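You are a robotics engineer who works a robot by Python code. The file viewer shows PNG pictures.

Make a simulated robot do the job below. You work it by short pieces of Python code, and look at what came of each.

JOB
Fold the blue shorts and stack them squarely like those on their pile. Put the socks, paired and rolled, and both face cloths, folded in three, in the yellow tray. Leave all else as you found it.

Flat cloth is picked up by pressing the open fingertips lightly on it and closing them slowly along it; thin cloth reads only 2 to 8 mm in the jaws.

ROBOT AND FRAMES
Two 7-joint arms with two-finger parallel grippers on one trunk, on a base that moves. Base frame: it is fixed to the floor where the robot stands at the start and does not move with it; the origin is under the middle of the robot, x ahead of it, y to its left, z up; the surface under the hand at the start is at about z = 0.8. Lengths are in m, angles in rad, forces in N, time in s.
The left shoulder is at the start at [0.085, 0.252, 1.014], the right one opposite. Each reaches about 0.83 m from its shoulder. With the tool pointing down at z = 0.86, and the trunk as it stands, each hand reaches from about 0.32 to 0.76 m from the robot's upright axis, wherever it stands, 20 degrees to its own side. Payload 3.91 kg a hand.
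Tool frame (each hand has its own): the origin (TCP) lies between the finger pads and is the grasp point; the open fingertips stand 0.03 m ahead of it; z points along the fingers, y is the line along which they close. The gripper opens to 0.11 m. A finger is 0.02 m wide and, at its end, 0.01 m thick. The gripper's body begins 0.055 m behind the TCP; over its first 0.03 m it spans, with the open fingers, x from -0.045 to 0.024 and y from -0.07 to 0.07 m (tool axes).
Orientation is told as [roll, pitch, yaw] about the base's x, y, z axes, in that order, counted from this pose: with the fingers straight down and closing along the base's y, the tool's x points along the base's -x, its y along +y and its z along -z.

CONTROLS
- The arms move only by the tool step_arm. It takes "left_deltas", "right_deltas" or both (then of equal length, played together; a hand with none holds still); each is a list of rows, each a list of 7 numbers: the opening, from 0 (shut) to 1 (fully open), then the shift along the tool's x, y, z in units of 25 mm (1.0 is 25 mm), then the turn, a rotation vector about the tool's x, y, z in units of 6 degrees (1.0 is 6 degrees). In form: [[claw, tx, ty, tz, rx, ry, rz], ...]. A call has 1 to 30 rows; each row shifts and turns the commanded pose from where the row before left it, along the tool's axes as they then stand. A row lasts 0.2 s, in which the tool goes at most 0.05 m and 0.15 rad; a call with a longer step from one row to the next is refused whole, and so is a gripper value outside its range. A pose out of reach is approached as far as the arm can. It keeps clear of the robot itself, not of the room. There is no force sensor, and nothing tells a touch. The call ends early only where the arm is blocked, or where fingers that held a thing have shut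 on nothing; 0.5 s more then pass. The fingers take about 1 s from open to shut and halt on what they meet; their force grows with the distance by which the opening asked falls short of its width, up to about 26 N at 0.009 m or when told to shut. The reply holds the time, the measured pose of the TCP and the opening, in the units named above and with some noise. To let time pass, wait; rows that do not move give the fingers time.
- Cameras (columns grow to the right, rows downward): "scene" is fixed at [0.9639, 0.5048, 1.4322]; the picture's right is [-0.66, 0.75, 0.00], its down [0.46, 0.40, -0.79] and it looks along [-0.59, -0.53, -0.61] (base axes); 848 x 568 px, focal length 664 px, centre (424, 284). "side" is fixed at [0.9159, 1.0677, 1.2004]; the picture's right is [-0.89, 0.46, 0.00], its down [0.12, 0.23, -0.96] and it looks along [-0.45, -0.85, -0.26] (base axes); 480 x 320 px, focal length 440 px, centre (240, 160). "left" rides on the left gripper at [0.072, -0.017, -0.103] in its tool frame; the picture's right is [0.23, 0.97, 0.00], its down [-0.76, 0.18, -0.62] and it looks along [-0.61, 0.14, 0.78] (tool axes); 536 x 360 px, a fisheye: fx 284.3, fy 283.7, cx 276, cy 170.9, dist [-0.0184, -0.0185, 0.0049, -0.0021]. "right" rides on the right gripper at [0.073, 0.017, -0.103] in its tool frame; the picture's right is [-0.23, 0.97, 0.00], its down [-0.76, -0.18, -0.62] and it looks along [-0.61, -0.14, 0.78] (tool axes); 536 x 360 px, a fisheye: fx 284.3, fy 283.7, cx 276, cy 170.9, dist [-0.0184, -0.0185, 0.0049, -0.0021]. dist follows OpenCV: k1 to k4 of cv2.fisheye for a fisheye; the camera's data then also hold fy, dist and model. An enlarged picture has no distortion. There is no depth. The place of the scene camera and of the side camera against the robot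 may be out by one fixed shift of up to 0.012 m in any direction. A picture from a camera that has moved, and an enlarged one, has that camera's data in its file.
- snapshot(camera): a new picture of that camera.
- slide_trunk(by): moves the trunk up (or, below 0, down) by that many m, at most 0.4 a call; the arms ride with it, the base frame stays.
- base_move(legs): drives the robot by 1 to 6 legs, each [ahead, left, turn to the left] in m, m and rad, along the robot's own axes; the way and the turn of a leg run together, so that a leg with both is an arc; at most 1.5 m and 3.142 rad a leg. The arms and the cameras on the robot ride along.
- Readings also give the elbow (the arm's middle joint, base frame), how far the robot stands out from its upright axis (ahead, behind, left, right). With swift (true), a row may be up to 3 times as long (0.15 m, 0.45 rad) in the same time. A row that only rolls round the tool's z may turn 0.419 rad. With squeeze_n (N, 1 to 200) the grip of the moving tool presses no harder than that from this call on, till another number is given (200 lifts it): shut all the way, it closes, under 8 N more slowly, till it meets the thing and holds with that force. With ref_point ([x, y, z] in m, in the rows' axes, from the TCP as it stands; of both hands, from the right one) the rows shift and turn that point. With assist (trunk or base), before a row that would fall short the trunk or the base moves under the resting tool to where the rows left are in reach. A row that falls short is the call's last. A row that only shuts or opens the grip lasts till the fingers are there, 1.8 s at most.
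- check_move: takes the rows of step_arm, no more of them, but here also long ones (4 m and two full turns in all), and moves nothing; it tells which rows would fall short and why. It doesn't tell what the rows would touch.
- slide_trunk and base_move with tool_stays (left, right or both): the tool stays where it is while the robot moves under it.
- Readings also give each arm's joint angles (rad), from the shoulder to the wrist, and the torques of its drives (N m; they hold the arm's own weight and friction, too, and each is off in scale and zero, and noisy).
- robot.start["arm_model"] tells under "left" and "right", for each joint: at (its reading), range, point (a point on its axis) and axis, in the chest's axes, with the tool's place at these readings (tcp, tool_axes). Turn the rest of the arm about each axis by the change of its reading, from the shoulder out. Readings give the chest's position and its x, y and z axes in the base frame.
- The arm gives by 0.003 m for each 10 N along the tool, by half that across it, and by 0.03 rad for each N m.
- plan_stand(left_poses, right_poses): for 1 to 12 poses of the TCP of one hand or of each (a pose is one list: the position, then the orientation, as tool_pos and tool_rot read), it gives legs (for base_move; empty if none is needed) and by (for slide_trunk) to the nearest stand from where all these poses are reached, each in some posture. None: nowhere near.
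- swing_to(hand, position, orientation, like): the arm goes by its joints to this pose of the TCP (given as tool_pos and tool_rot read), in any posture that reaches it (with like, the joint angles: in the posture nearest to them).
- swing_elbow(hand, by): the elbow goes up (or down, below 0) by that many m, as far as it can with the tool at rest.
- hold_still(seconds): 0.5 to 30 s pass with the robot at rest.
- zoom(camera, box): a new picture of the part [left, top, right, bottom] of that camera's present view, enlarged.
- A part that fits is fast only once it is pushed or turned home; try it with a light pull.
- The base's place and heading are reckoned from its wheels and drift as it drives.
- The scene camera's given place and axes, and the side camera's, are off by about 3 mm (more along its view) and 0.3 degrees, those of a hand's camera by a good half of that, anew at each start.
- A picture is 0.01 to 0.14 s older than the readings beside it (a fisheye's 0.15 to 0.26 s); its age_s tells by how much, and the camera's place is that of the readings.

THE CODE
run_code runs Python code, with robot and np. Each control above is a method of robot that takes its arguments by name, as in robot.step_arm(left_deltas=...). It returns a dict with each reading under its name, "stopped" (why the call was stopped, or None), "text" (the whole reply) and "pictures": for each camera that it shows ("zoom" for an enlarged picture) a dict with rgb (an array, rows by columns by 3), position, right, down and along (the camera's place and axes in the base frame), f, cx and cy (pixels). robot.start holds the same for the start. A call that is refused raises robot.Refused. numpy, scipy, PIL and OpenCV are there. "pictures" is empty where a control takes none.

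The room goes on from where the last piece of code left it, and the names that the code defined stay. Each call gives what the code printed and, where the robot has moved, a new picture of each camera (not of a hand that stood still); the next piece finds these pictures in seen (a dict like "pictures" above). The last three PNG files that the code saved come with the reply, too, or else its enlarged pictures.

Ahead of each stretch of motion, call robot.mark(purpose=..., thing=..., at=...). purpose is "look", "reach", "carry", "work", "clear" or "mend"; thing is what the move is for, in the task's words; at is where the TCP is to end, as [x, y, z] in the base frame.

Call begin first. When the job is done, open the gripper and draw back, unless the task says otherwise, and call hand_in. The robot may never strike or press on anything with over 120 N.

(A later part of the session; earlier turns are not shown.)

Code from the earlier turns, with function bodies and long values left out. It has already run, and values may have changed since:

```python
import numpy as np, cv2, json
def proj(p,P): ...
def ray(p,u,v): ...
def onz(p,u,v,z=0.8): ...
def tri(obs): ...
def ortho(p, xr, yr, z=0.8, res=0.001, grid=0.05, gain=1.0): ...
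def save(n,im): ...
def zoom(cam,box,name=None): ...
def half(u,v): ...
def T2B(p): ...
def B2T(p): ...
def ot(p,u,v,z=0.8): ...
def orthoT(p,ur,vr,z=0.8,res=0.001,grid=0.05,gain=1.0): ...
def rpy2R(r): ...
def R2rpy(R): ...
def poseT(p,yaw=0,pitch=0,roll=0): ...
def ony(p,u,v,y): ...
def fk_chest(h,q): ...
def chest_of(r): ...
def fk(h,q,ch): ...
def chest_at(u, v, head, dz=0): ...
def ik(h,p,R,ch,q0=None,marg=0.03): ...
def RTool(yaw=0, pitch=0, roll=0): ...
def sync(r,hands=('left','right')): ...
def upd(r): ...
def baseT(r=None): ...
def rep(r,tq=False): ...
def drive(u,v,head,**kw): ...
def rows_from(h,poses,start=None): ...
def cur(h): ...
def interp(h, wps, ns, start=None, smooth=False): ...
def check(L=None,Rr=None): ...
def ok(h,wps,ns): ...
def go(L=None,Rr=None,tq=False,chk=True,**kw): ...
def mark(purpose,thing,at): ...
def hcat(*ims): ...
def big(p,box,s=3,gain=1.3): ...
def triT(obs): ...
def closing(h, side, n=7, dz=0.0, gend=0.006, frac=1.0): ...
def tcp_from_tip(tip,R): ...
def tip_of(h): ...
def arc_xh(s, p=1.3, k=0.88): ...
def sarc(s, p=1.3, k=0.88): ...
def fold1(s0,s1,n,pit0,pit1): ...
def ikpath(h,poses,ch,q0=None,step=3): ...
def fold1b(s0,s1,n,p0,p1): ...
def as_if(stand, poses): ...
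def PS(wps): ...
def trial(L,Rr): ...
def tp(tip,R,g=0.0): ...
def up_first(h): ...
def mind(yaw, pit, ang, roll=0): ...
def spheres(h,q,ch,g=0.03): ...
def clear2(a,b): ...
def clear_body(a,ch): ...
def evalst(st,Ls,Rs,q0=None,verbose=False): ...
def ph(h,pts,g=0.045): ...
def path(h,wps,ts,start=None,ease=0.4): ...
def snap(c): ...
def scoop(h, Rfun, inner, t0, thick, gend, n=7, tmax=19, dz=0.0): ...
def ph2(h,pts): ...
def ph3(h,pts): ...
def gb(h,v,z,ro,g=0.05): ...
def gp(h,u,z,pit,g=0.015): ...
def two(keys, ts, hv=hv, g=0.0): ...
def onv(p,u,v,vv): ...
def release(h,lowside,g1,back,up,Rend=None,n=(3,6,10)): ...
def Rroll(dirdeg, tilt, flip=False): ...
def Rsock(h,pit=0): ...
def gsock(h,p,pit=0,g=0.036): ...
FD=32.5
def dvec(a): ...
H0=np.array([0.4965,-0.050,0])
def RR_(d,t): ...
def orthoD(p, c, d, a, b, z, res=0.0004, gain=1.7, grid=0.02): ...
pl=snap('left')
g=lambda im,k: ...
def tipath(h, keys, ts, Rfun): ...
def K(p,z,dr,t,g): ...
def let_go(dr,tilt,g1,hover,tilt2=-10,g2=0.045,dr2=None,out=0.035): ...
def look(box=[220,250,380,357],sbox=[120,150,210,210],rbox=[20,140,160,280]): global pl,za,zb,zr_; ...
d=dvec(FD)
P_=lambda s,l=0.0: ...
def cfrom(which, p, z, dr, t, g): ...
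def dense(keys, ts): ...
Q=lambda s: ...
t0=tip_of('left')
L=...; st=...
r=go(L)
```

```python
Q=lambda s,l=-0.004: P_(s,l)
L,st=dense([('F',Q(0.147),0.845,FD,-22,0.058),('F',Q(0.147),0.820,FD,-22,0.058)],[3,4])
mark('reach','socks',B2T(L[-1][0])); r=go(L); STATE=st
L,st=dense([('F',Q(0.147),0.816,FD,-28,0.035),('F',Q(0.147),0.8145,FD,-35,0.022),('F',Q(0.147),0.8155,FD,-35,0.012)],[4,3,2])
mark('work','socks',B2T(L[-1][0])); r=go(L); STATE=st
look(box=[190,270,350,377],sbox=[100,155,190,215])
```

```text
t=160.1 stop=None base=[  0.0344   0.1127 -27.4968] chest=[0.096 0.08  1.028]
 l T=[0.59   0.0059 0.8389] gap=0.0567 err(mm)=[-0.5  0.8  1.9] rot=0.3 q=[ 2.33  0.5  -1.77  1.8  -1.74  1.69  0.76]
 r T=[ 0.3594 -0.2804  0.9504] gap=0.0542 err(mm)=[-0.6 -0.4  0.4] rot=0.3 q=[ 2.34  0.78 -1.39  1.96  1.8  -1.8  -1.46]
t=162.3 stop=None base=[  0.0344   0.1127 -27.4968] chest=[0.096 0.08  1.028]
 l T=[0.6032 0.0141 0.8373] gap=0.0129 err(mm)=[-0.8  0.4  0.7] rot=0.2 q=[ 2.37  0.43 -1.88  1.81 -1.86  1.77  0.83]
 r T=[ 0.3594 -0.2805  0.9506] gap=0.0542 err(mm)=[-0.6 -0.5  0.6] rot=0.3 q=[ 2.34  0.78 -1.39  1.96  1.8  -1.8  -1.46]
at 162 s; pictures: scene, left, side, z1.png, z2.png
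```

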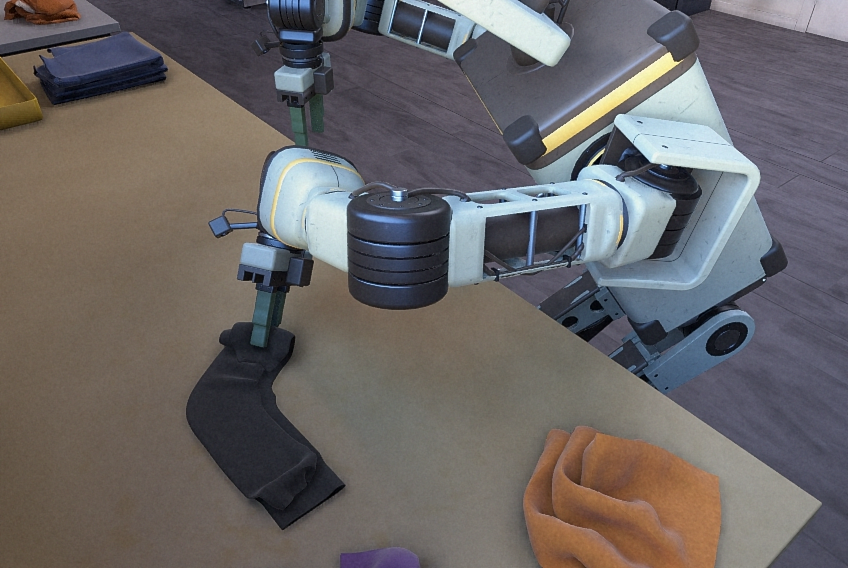

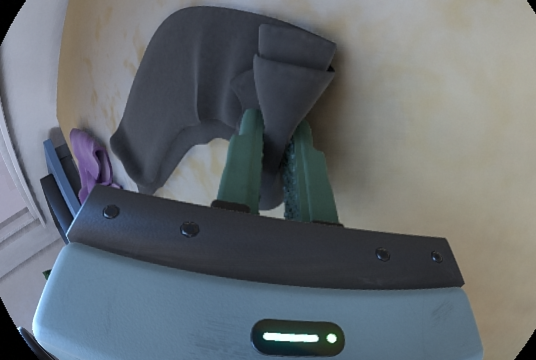

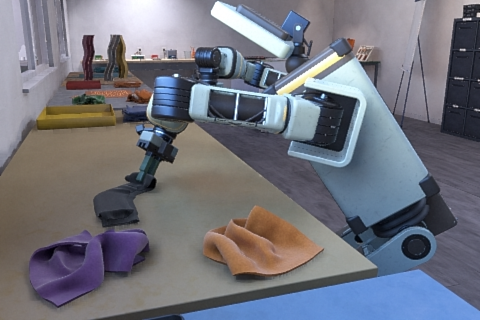

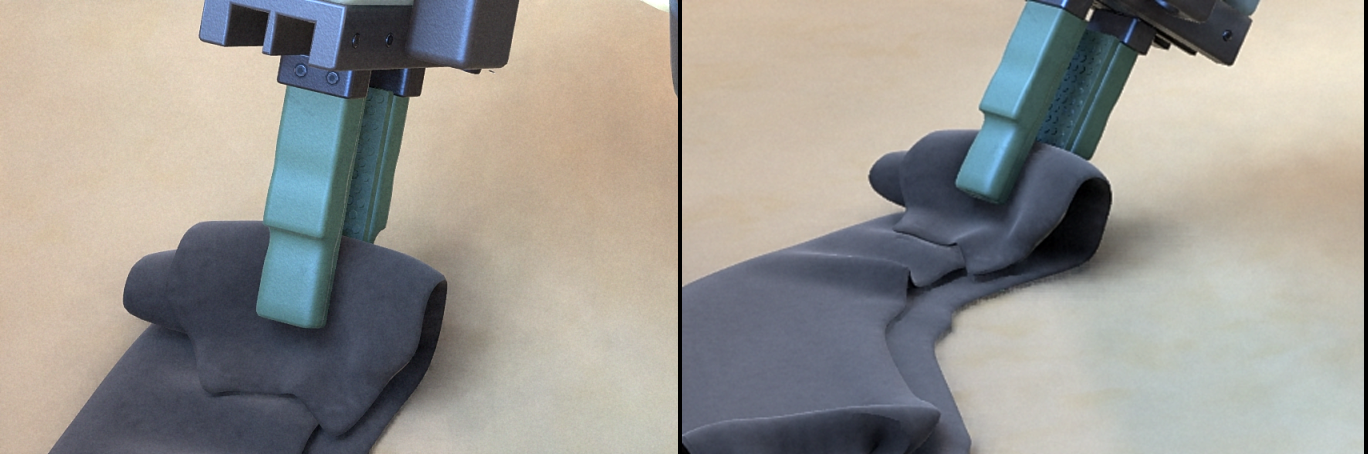

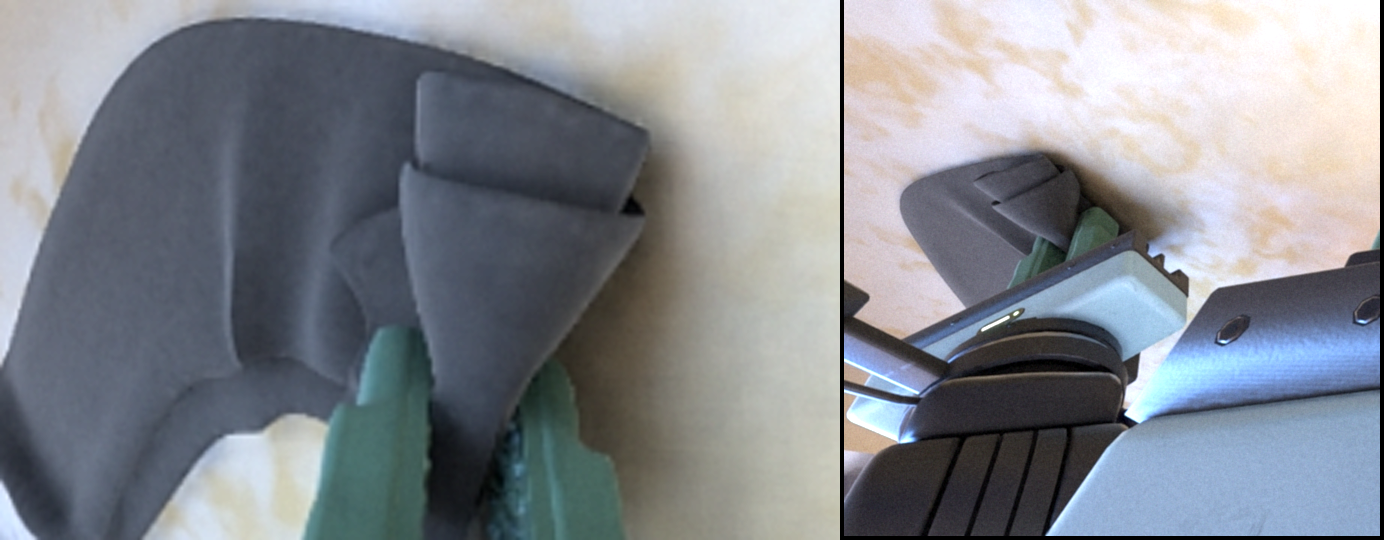

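```python
t0=tip_of('left'); print((t0-H0)@d)
D1=FD+24
L=tipath('left',[K(t0,t0[2],FD,-35,0.009),K(Q(0.143),0.832,FD+6,-6,0.009),K(Q(0.156,-0.002),0.84,FD+15,25,0.009),K(Q(0.172,0.003),0.830,D1,57,0.009)],[0,4,8,13],RR_)
mark('work','socks',B2T(L[-1][0])); r=go(L); STATE=[D1,57,r['left_finger_gap']]
print(B2T(r['left_elbow']))
look(box=[190,270,350,377],sbox=[90,155,180,215])
```

```text
0.1420850877342661
t=165.5 stop=None base=[  0.0344   0.1127 -27.4968] chest=[0.096 0.08  1.027]
 l T=[0.6535 0.0662 0.847 ] gap=0.0105 err(mm)=[-0.3  0.3  0.7] rot=0.2 q=[ 1.87  0.95 -1.3   1.41 -0.77  1.29  0.17]
 r T=[ 0.3594 -0.2807  0.9502] gap=0.0542 err(mm)=[-0.6 -0.7  0.2] rot=0.3 q=[ 2.34  0.78 -1.38  1.96  1.8  -1.8  -1.46]
[0.53031393 0.42407563 0.9581    ]
at 166 s; pictures: scene, left, side, z1.png, z2.png
```

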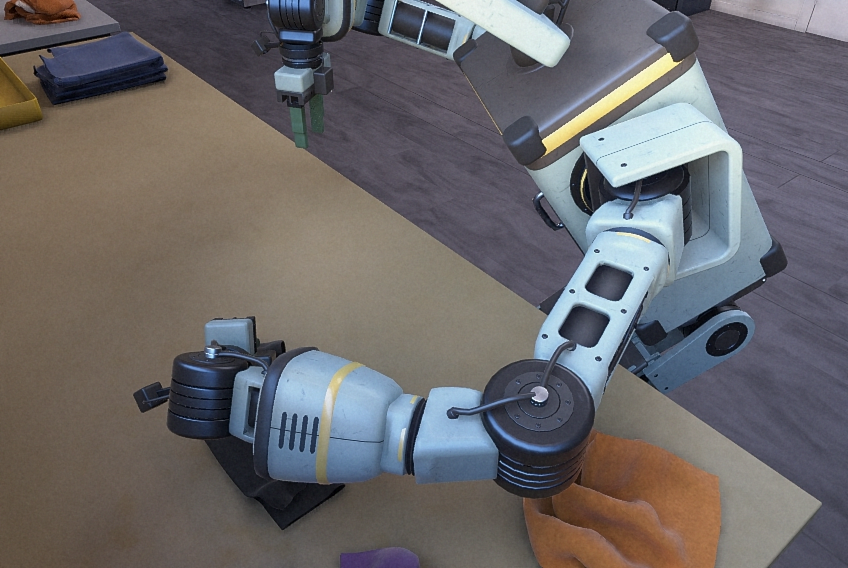

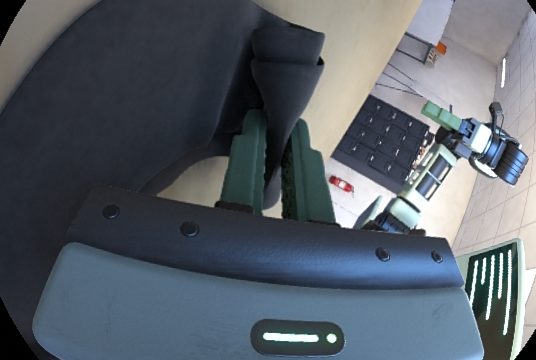

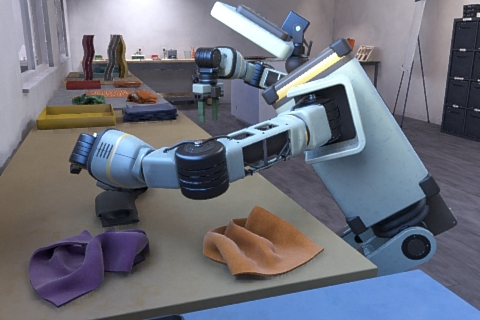

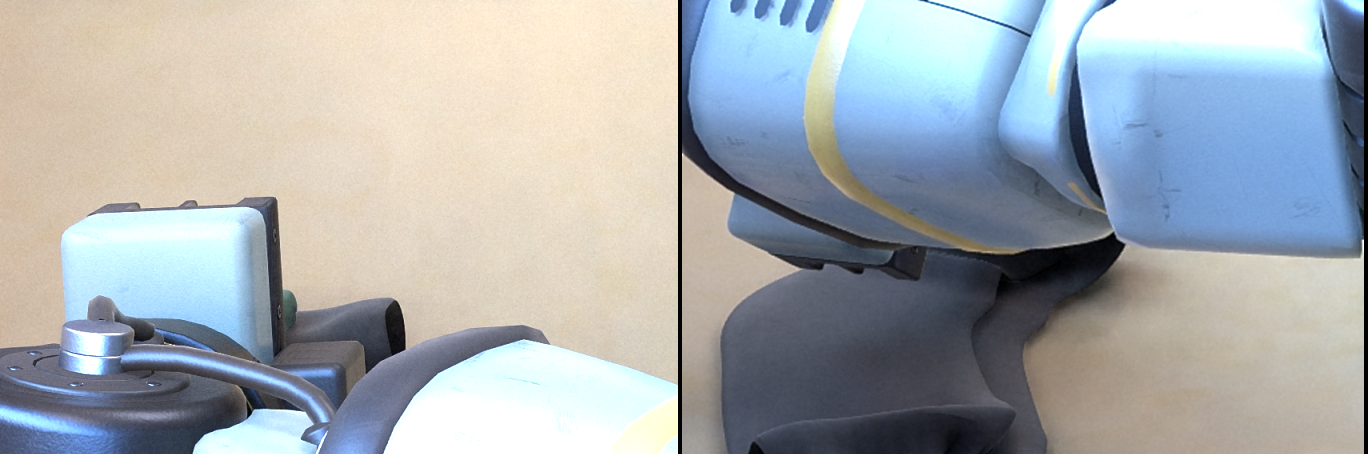

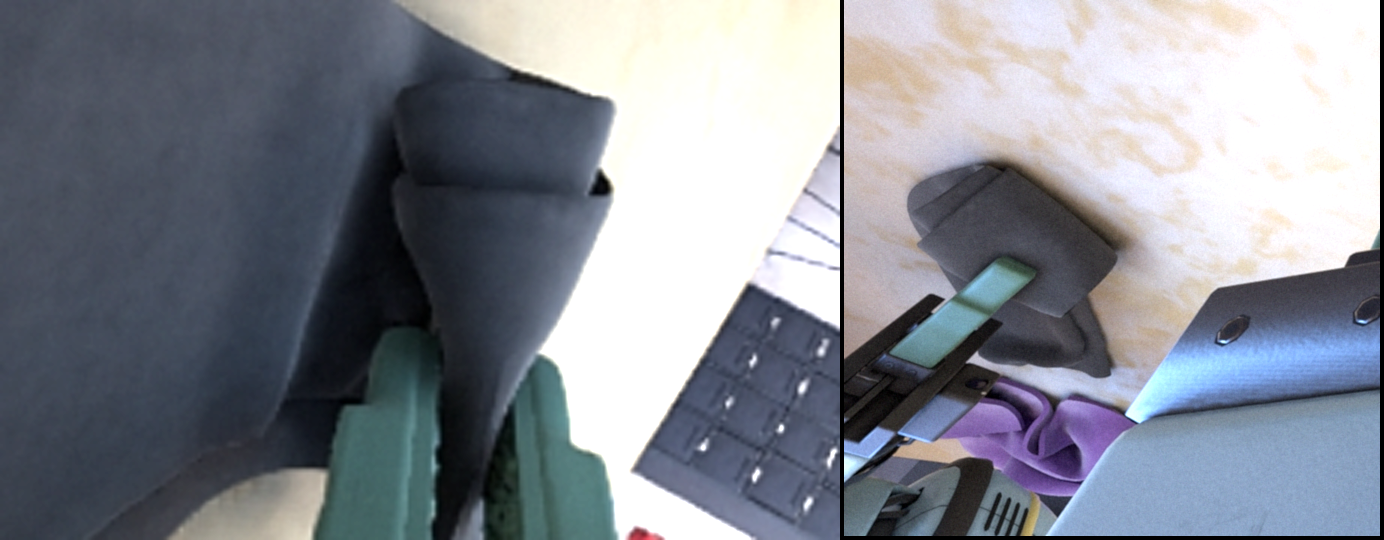

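```python
t0=tip_of('left'); t0[2]=0; d1=dvec(D1)
L,st=dense([('R',t0+d1*0.002,0.838,D1,34,0.028),('R',t0+d1*0.008,0.832,D1,10,0.044),('R',t0+d1*0.010,0.825,D1,-4,0.05),('R',t0-d1*0.008,0.856,D1+3,-12,0.058),('R',t0-d1*0.03,0.866,D1+4,-20,0.062)],[3,3,3,3,2])
mark('work','socks',B2T(L[-1][0])); r=go(L); STATE=st
look(box=[170,290,330,397],sbox=[85,160,175,220])
C1=t0.copy(); print(C1)
save('z3.png',orthoD(pl,C1,D1,(-0.07,0.2),(-0.09,0.14),0.815))
```

```text
t=169.2 stop=None base=[  0.0344   0.1127 -27.4968] chest=[0.096 0.08  1.028]
 l T=[0.632  0.0371 0.9053] gap=0.0626 err(mm)=[-0.7  0.7  0.5] rot=0.2 q=[ 2.47  0.52 -1.78  1.59 -1.52  1.79  0.98]
 r T=[ 0.3594 -0.2805  0.9503] gap=0.0542 err(mm)=[-0.6 -0.5  0.3] rot=0.3 q=[ 2.34  0.78 -1.39  1.96  1.8  -1.8  -1.46]
[0.63995143 0.04494571 0.        ]
at 169 s; pictures: scene, left, side, z1.png, z2.png, z3.png
```

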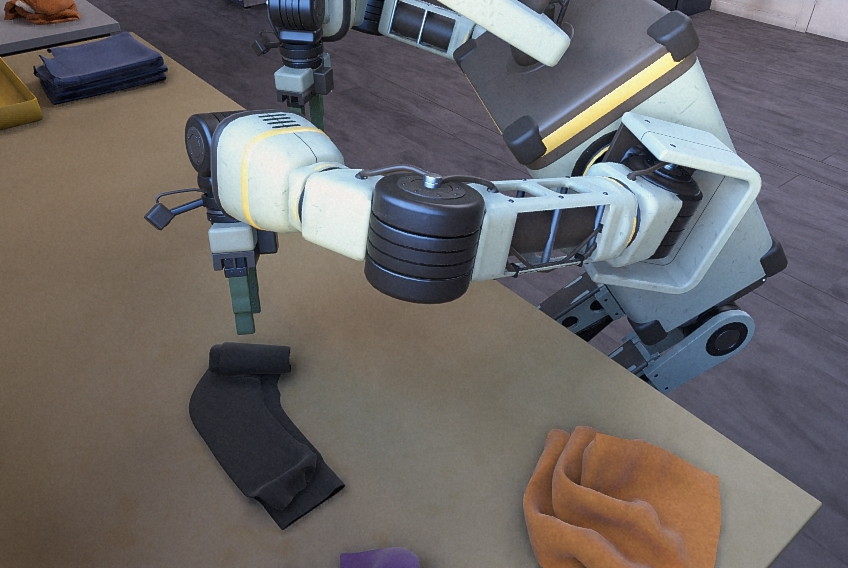

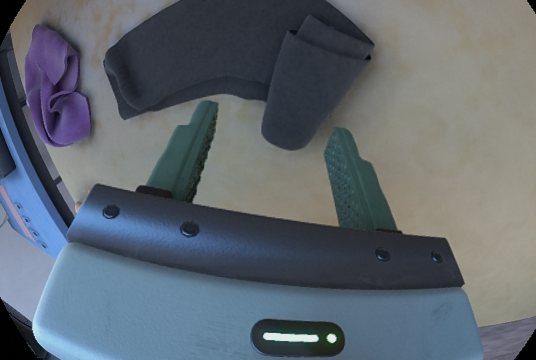

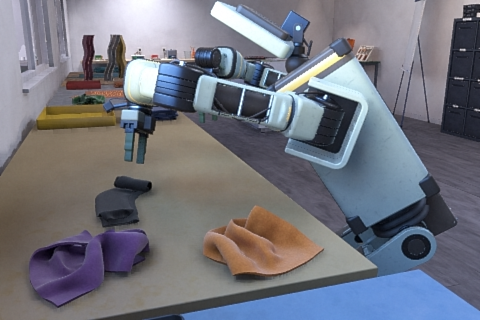

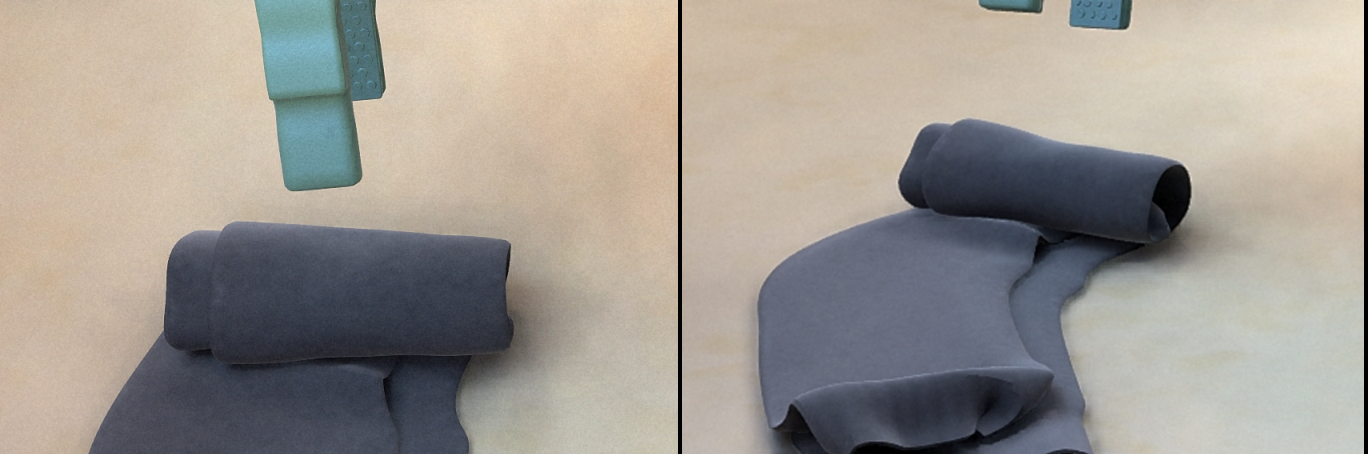

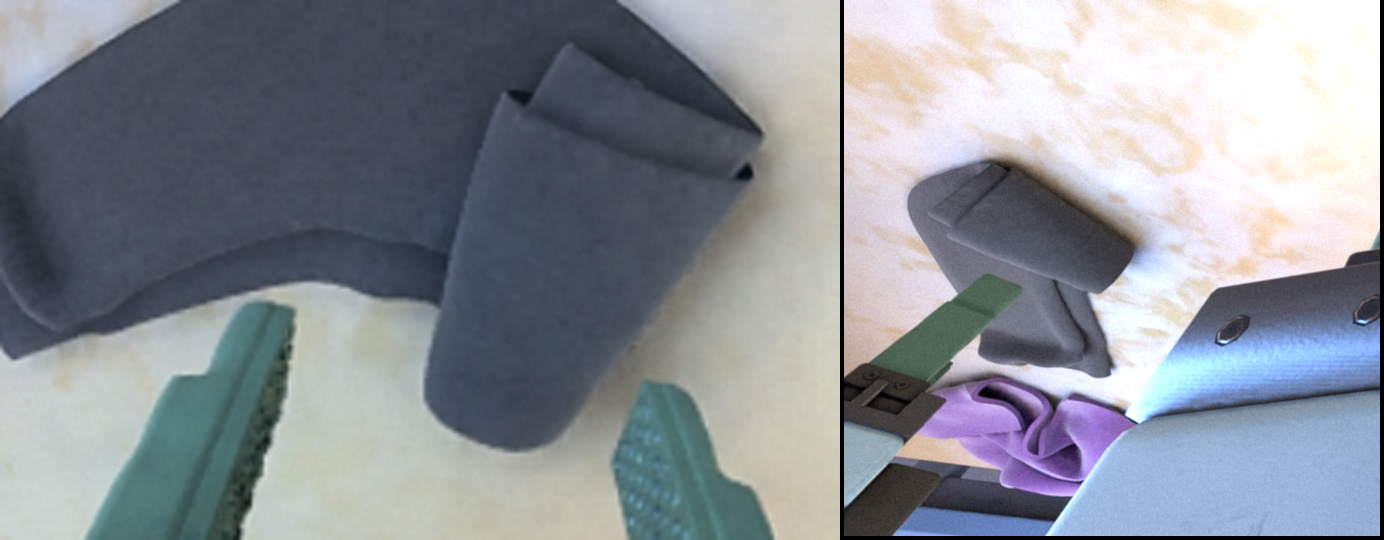

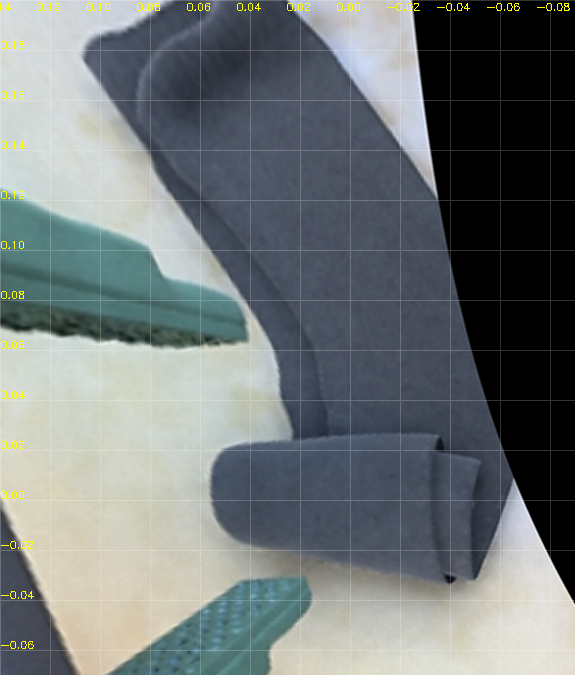

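```python
def roll_step(C,dr,hw,Cn,drn,nxt,drx,t_start=-27,t_end=57,gsq=0.012,zt=0.832,zpat=0.829,finish=True):
    global STATE
    d0=dvec(dr); d1=dvec(drn); g0=2*hw+0.012
    zF=0.7955+(g0+0.009)*np.sin(np.deg2rad(-t_start))
    Fa=C+d0*(g0*np.cos(np.deg2rad(t_start))-hw-0.004)
    L,STATE=dense([('F',Fa-d0*0.008,zF+0.025,dr,t_start,g0),('F',Fa,zF,dr,t_start,g0)],[3,4])
    mark('reach','socks',B2T(L[-1][0])); r=go(L)
    L,STATE=dense([('F',C+d0*0.019,0.819,dr,-30,0.038),('F',C+d0*0.014,0.8155,dr,-35,0.024),('F',C+d0*0.011,0.8155,dr,-35,gsq)],[4,3,2])
    mark('work','socks',B2T(L[-1][0])); r=go(L); gm=r['left_finger_gap']
    t0=tip_of('left'); e=Cn-d1*0.004
    m1=t0+(e-t0)*0.1; m2=t0+(e-t0)*0.5
    L=tipath('left',[K(t0,t0[2],dr,-35,gsq),K(m1,zt,dr+(drn-dr)*0.25,-6,gsq),K(m2,zt+0.008,dr+(drn-dr)*0.6,25,gsq),K(e,zt,drn,t_end,gsq)],[0,4,8,13],RR_)
    r=go(L); STATE=[drn,t_end,gm]; print('elbow',B2T(r['left_elbow']))
    if not finish: return r
    L,STATE=dense([('R',e+d1*0.002,zt+0.011,drn,34,0.032),('R',e+d1*0.009,zpat+0.008,drn,10,0.048),('R',e+d1*0.013,zpat,drn,-4,0.054),('R',e-d1*0.006,0.862,drn,-13,0.06),('R',e-d1*0.03,0.868,drn,-21,0.064)],[3,3,3,3,2])
    return go(L)
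d1=dvec(D1); n1=dvec(D1+90)
C2=C1+d1*0.042-n1*0.007; D2=66
r=roll_step(C1+n1*0.0,55,0.026,C2,D2,None,None)
look(box=[170,320,330,427],sbox=[80,165,170,225])
save('z3.png',orthoD(pl,C2,D2,(-0.07,0.2),(-0.09,0.14),0.818))
```

```text
t=171.1 stop=None base=[  0.0344   0.1127 -27.4968] chest=[0.096 0.08  1.028]
 l T=[0.6303 0.0325 0.8415] gap=0.0626 err(mm)=[-0.9 -0.   0.7] rot=0.2 q=[ 2.38  0.47 -1.87  1.62 -1.66  1.75  0.98]
 r T=[ 0.3595 -0.2806  0.9502] gap=0.0542 err(mm)=[-0.5 -0.6  0.2] rot=0.3 q=[ 2.34  0.78 -1.39  1.96  1.8  -1.8  -1.46]
t=173.3 stop=None base=[  0.0344   0.1127 -27.4968] chest=[0.096 0.08  1.027]
 l T=[0.6327 0.0359 0.8372] gap=0.0136 err(mm)=[-0.9  0.   0.6] rot=0.4 q=[ 2.42  0.39 -1.97  1.6  -1.68  1.79  1.01]
 r T=[ 0.3596 -0.2806  0.9503] gap=0.0542 err(mm)=[-0.4 -0.6  0.3] rot=0.3 q=[ 2.34  0.78 -1.38  1.96  1.8  -1.8  -1.46]
t=176.5 stop=None base=[  0.0344   0.1127 -27.4968] chest=[0.096 0.08  1.028]
 l T=[0.677  0.0953 0.8495] gap=0.0129 err(mm)=[-0.6 -0.1  1.2] rot=0.3 q=[ 1.93  1.06 -1.39  1.44 -0.72  1.17  0.2 ]
 r T=[ 0.3594 -0.2806  0.9503] gap=0.0542 err(mm)=[-0.6 -0.6  0.3] rot=0.3 q=[ 2.34  0.78 -1.39  1.96  1.8  -1.8  -1.46]
elbow [0.51892284 0.45457552 0.9741    ]
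t=179.8 stop=None base=[  0.0344   0.1127 -27.4968] chest=[0.096 0.08  1.027]
 l T=[0.6621 0.0626 0.9082] gap=0.0640 err(mm)=[-0.9  0.1  0.7] rot=0.2 q=[ 2.48  0.56 -1.82  1.51 -1.52  1.81  0.96]
 r T=[ 0.3596 -0.2804  0.9503] gap=0.0542 err(mm)=[-0.4 -0.4  0.3] rot=0.3 q=[ 2.34  0.78 -1.38  1.96  1.8  -1.8  -1.46]
at 180 s; pictures: scene, left, side, z1.png, z2.png, z3.png
```

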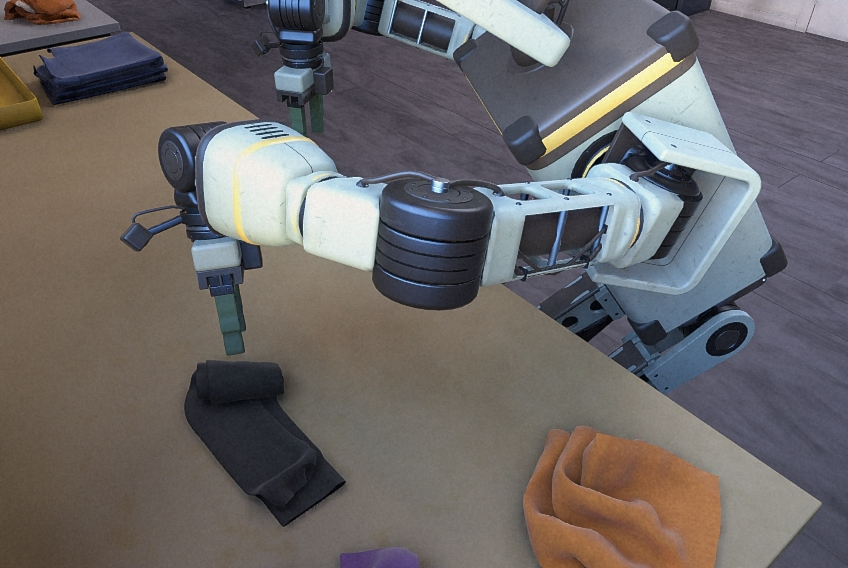

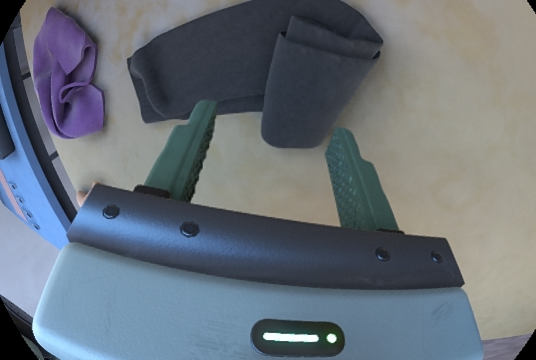

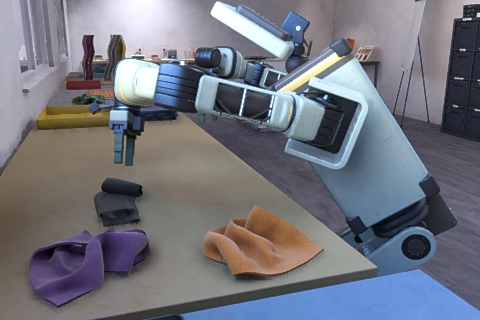

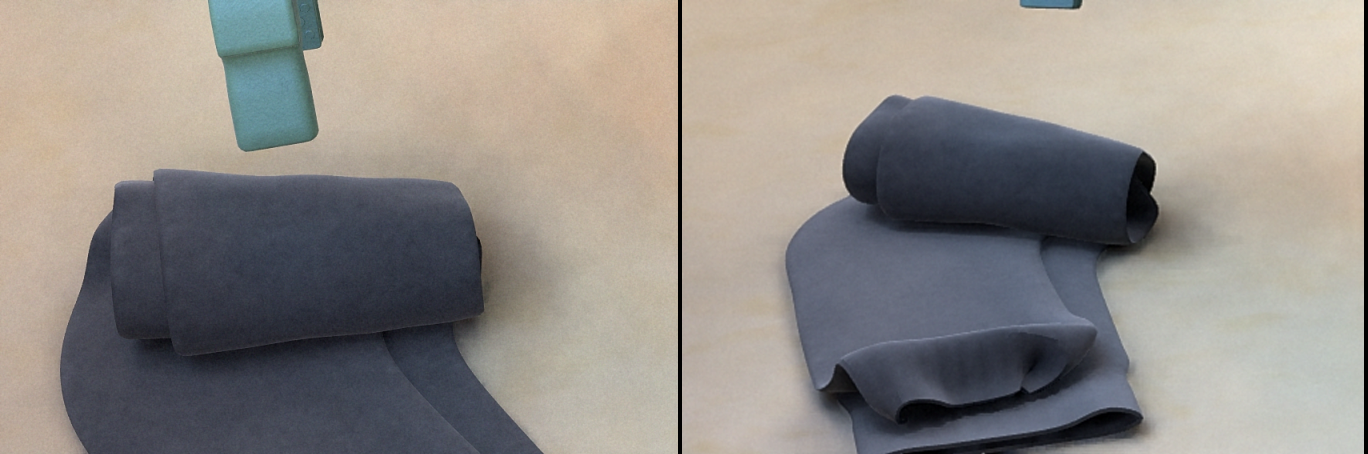

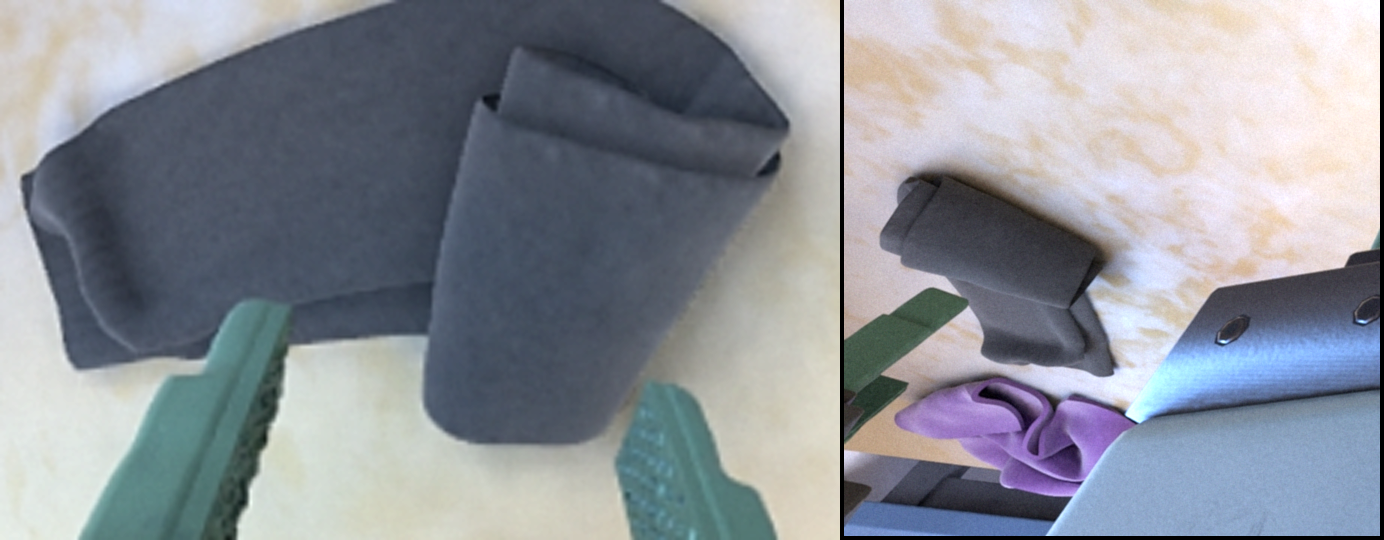

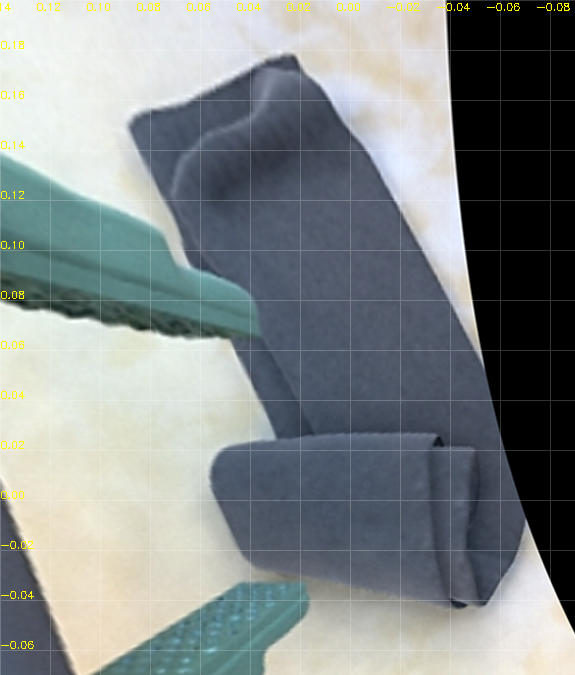

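```python
d2=dvec(D2); n2=dvec(D2+90)
C3=C2+d2*0.046-n2*0.002; D3=88
r=roll_step(C2-d2*0.004-n2*0.004,63,0.031,C3,D3,None,None,t_start=-25,gsq=0.013,zt=0.835,zpat=0.832)
look(box=[180,350,340,457],sbox=[75,170,165,230])
save('z3.png',orthoD(pl,C3,D3,(-0.07,0.2),(-0.09,0.14),0.82))
```

```text
t=181.5 stop=None base=[  0.0344   0.1127 -27.4968] chest=[0.096 0.08  1.027]
 l T=[0.6637 0.0582 0.8429] gap=0.0738 err(mm)=[-0.8 -0.   0.8] rot=0.3 q=[ 2.38  0.52 -1.88  1.52 -1.63  1.74  0.97]
 r T=[ 0.3595 -0.2805  0.9503] gap=0.0542 err(mm)=[-0.5 -0.5  0.3] rot=0.3 q=[ 2.34  0.78 -1.38  1.96  1.8  -1.8  -1.46]
t=183.7 stop=None base=[  0.0344   0.1127 -27.4968] chest=[0.096 0.08  1.027]
 l T=[0.6645 0.061  0.8366] gap=0.0150 err(mm)=[-1.3  0.4  0.3] rot=0.2 q=[ 2.41  0.43 -2.    1.49 -1.65  1.79  1.  ]
 r T=[ 0.3594 -0.2805  0.9504] gap=0.0542 err(mm)=[-0.6 -0.5  0.4] rot=0.3 q=[ 2.34  0.78 -1.38  1.96  1.8  -1.8  -1.46]
t=186.7 stop=None base=[  0.0344   0.1127 -27.4968] chest=[0.096 0.08  1.029]
 l T=[0.6899 0.1382 0.8523] gap=0.0147 err(mm)=[-0.3 -0.3  1. ] rot=0.3 q=[ 1.96  1.28 -1.48  1.68 -0.79  0.82  0.45]
 r T=[ 0.3594 -0.2805  0.9503] gap=0.0542 err(mm)=[-0.6 -0.5  0.3] rot=0.3 q=[ 2.34  0.78 -1.39  1.96  1.79 -1.8  -1.46]
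elbow [0.47910486 0.51373081 0.993     ]
t=190.0 stop=None base=[  0.0344   0.1127 -27.4968] chest=[0.096 0.08  1.029]
 l T=[0.6874 0.1023 0.9085] gap=0.0637 err(mm)=[-1.6 -0.1  1. ] rot=0.2 q=[ 2.5   0.6  -1.88  1.38 -1.43  1.84  1.16]
 r T=[ 0.3595 -0.2805  0.9501] gap=0.0542 err(mm)=[-0.5 -0.5  0.1] rot=0.3 q=[ 2.34  0.78 -1.39  1.96  1.79 -1.8  -1.46]
at 190 s; pictures: scene, left, side, z1.png, z2.png, z3.png
```

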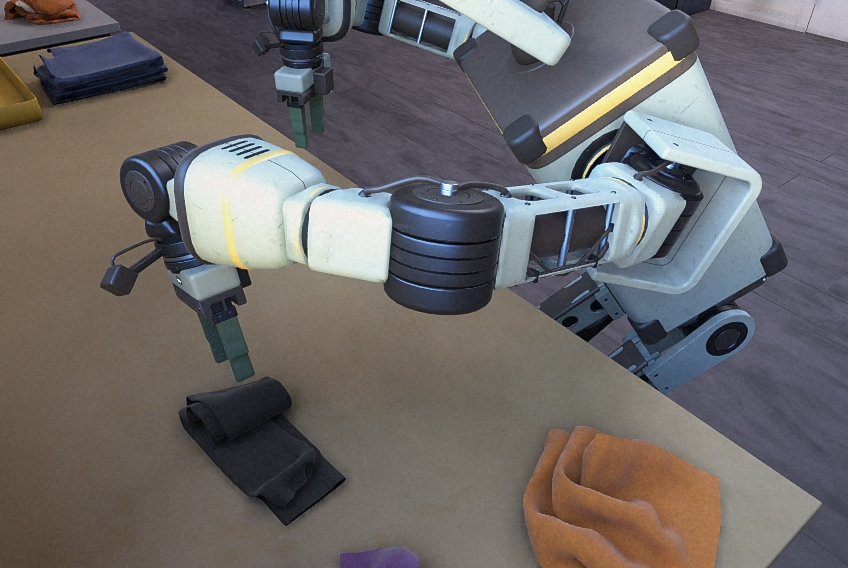

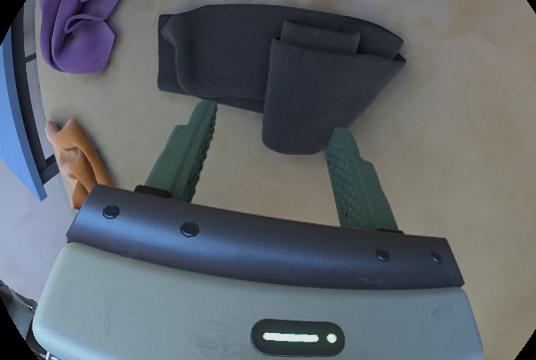

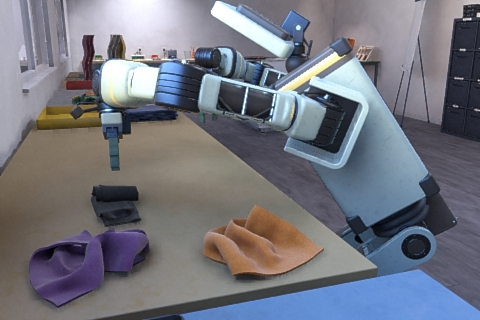

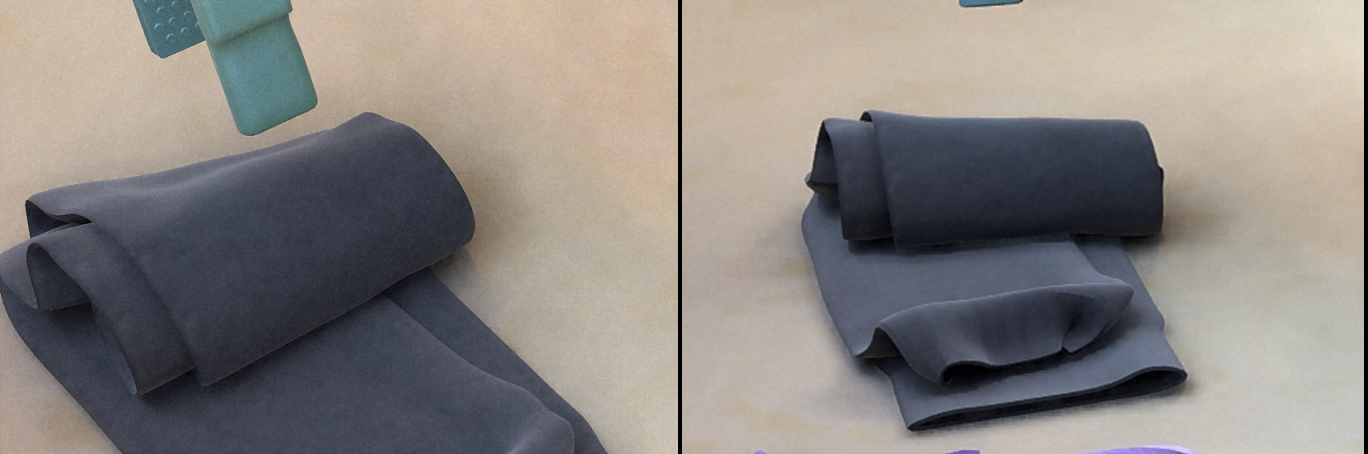

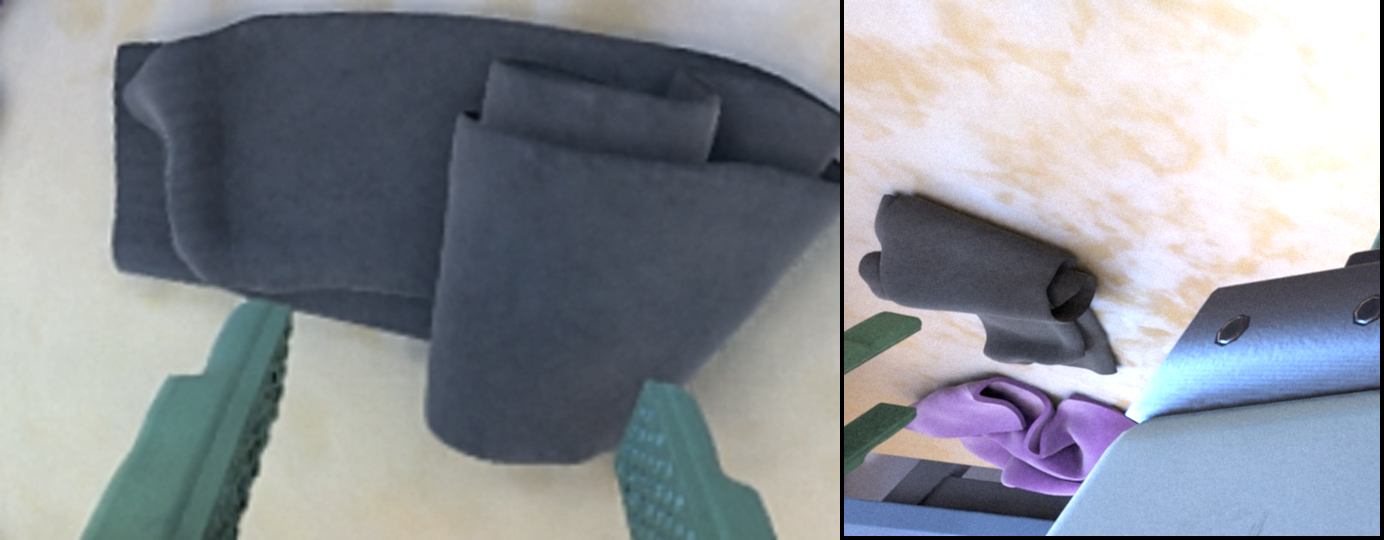

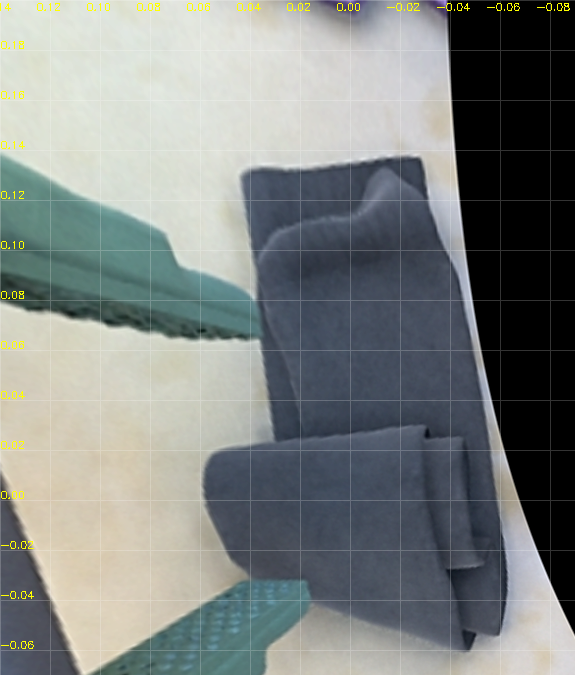

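```python
d3=dvec(D3); n3=dvec(D3+90)
C4=C3+d3*0.040-n3*0.012; D4=95
r=roll_step(C3-d3*0.009-n3*0.010,87,0.037,C4,D4,None,None,t_start=-22,gsq=0.014,zt=0.838,zpat=0.836)
look(box=[190,380,350,487],sbox=[75,175,165,235])
save('z3.png',orthoD(pl,C4,D4,(-0.07,0.2),(-0.09,0.14),0.82))
```

```text
t=191.6 stop=None base=[  0.0344   0.1127 -27.4968] chest=[0.096 0.08  1.029]
 l T=[0.6975 0.095  0.8434] gap=0.0858 err(mm)=[-1.  -0.7  0.6] rot=0.2 q=[ 2.38  0.56 -1.91  1.34 -1.5   1.74  1.15]
 r T=[ 0.3595 -0.2805  0.9502] gap=0.0542 err(mm)=[-0.5 -0.5  0.2] rot=0.3 q=[ 2.34  0.78 -1.39  1.96  1.79 -1.8  -1.46]
t=193.8 stop=None base=[  0.0344   0.1127 -27.4968] chest=[0.096 0.08  1.029]
 l T=[0.697  0.0955 0.8367] gap=0.0168 err(mm)=[-1.5 -0.6  0.6] rot=0.3 q=[ 2.36  0.44 -1.99  1.23 -1.54  1.87  1.14]
 r T=[ 0.3595 -0.2806  0.9502] gap=0.0542 err(mm)=[-0.5 -0.6  0.2] rot=0.3 q=[ 2.34  0.78 -1.39  1.96  1.79 -1.8  -1.46]
t=197.0 stop=None base=[  0.0344   0.1127 -27.4968] chest=[0.096 0.08  1.029]
 l T=[0.7001 0.177  0.8554] gap=0.0157 err(mm)=[-0.9 -0.9  1.1] rot=0.4 q=[ 2.    1.38 -1.53  1.72 -0.78  0.76  0.48]
 r T=[ 0.3595 -0.2806  0.9502] gap=0.0542 err(mm)=[-0.5 -0.6  0.2] rot=0.3 q=[ 2.34  0.78 -1.39  1.96  1.79 -1.8  -1.46]
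elbow [0.4566745 0.538252  1.0021   ]
t=200.3 stop=None base=[  0.0344   0.1127 -27.4968] chest=[0.096 0.08  1.028]
 l T=[0.7025 0.1415 0.9087] gap=0.0640 err(mm)=[-1.6 -0.6  1.2] rot=0.4 q=[ 2.51  0.68 -1.9   1.37 -1.43  1.86  1.2 ]
 r T=[ 0.3595 -0.2804  0.9501] gap=0.0542 err(mm)=[-0.5 -0.4  0.1] rot=0.3 q=[ 2.34  0.78 -1.39  1.96  1.8  -1.8  -1.46]
at 200 s; pictures: scene, left, side, z1.png, z2.png, z3.png
```

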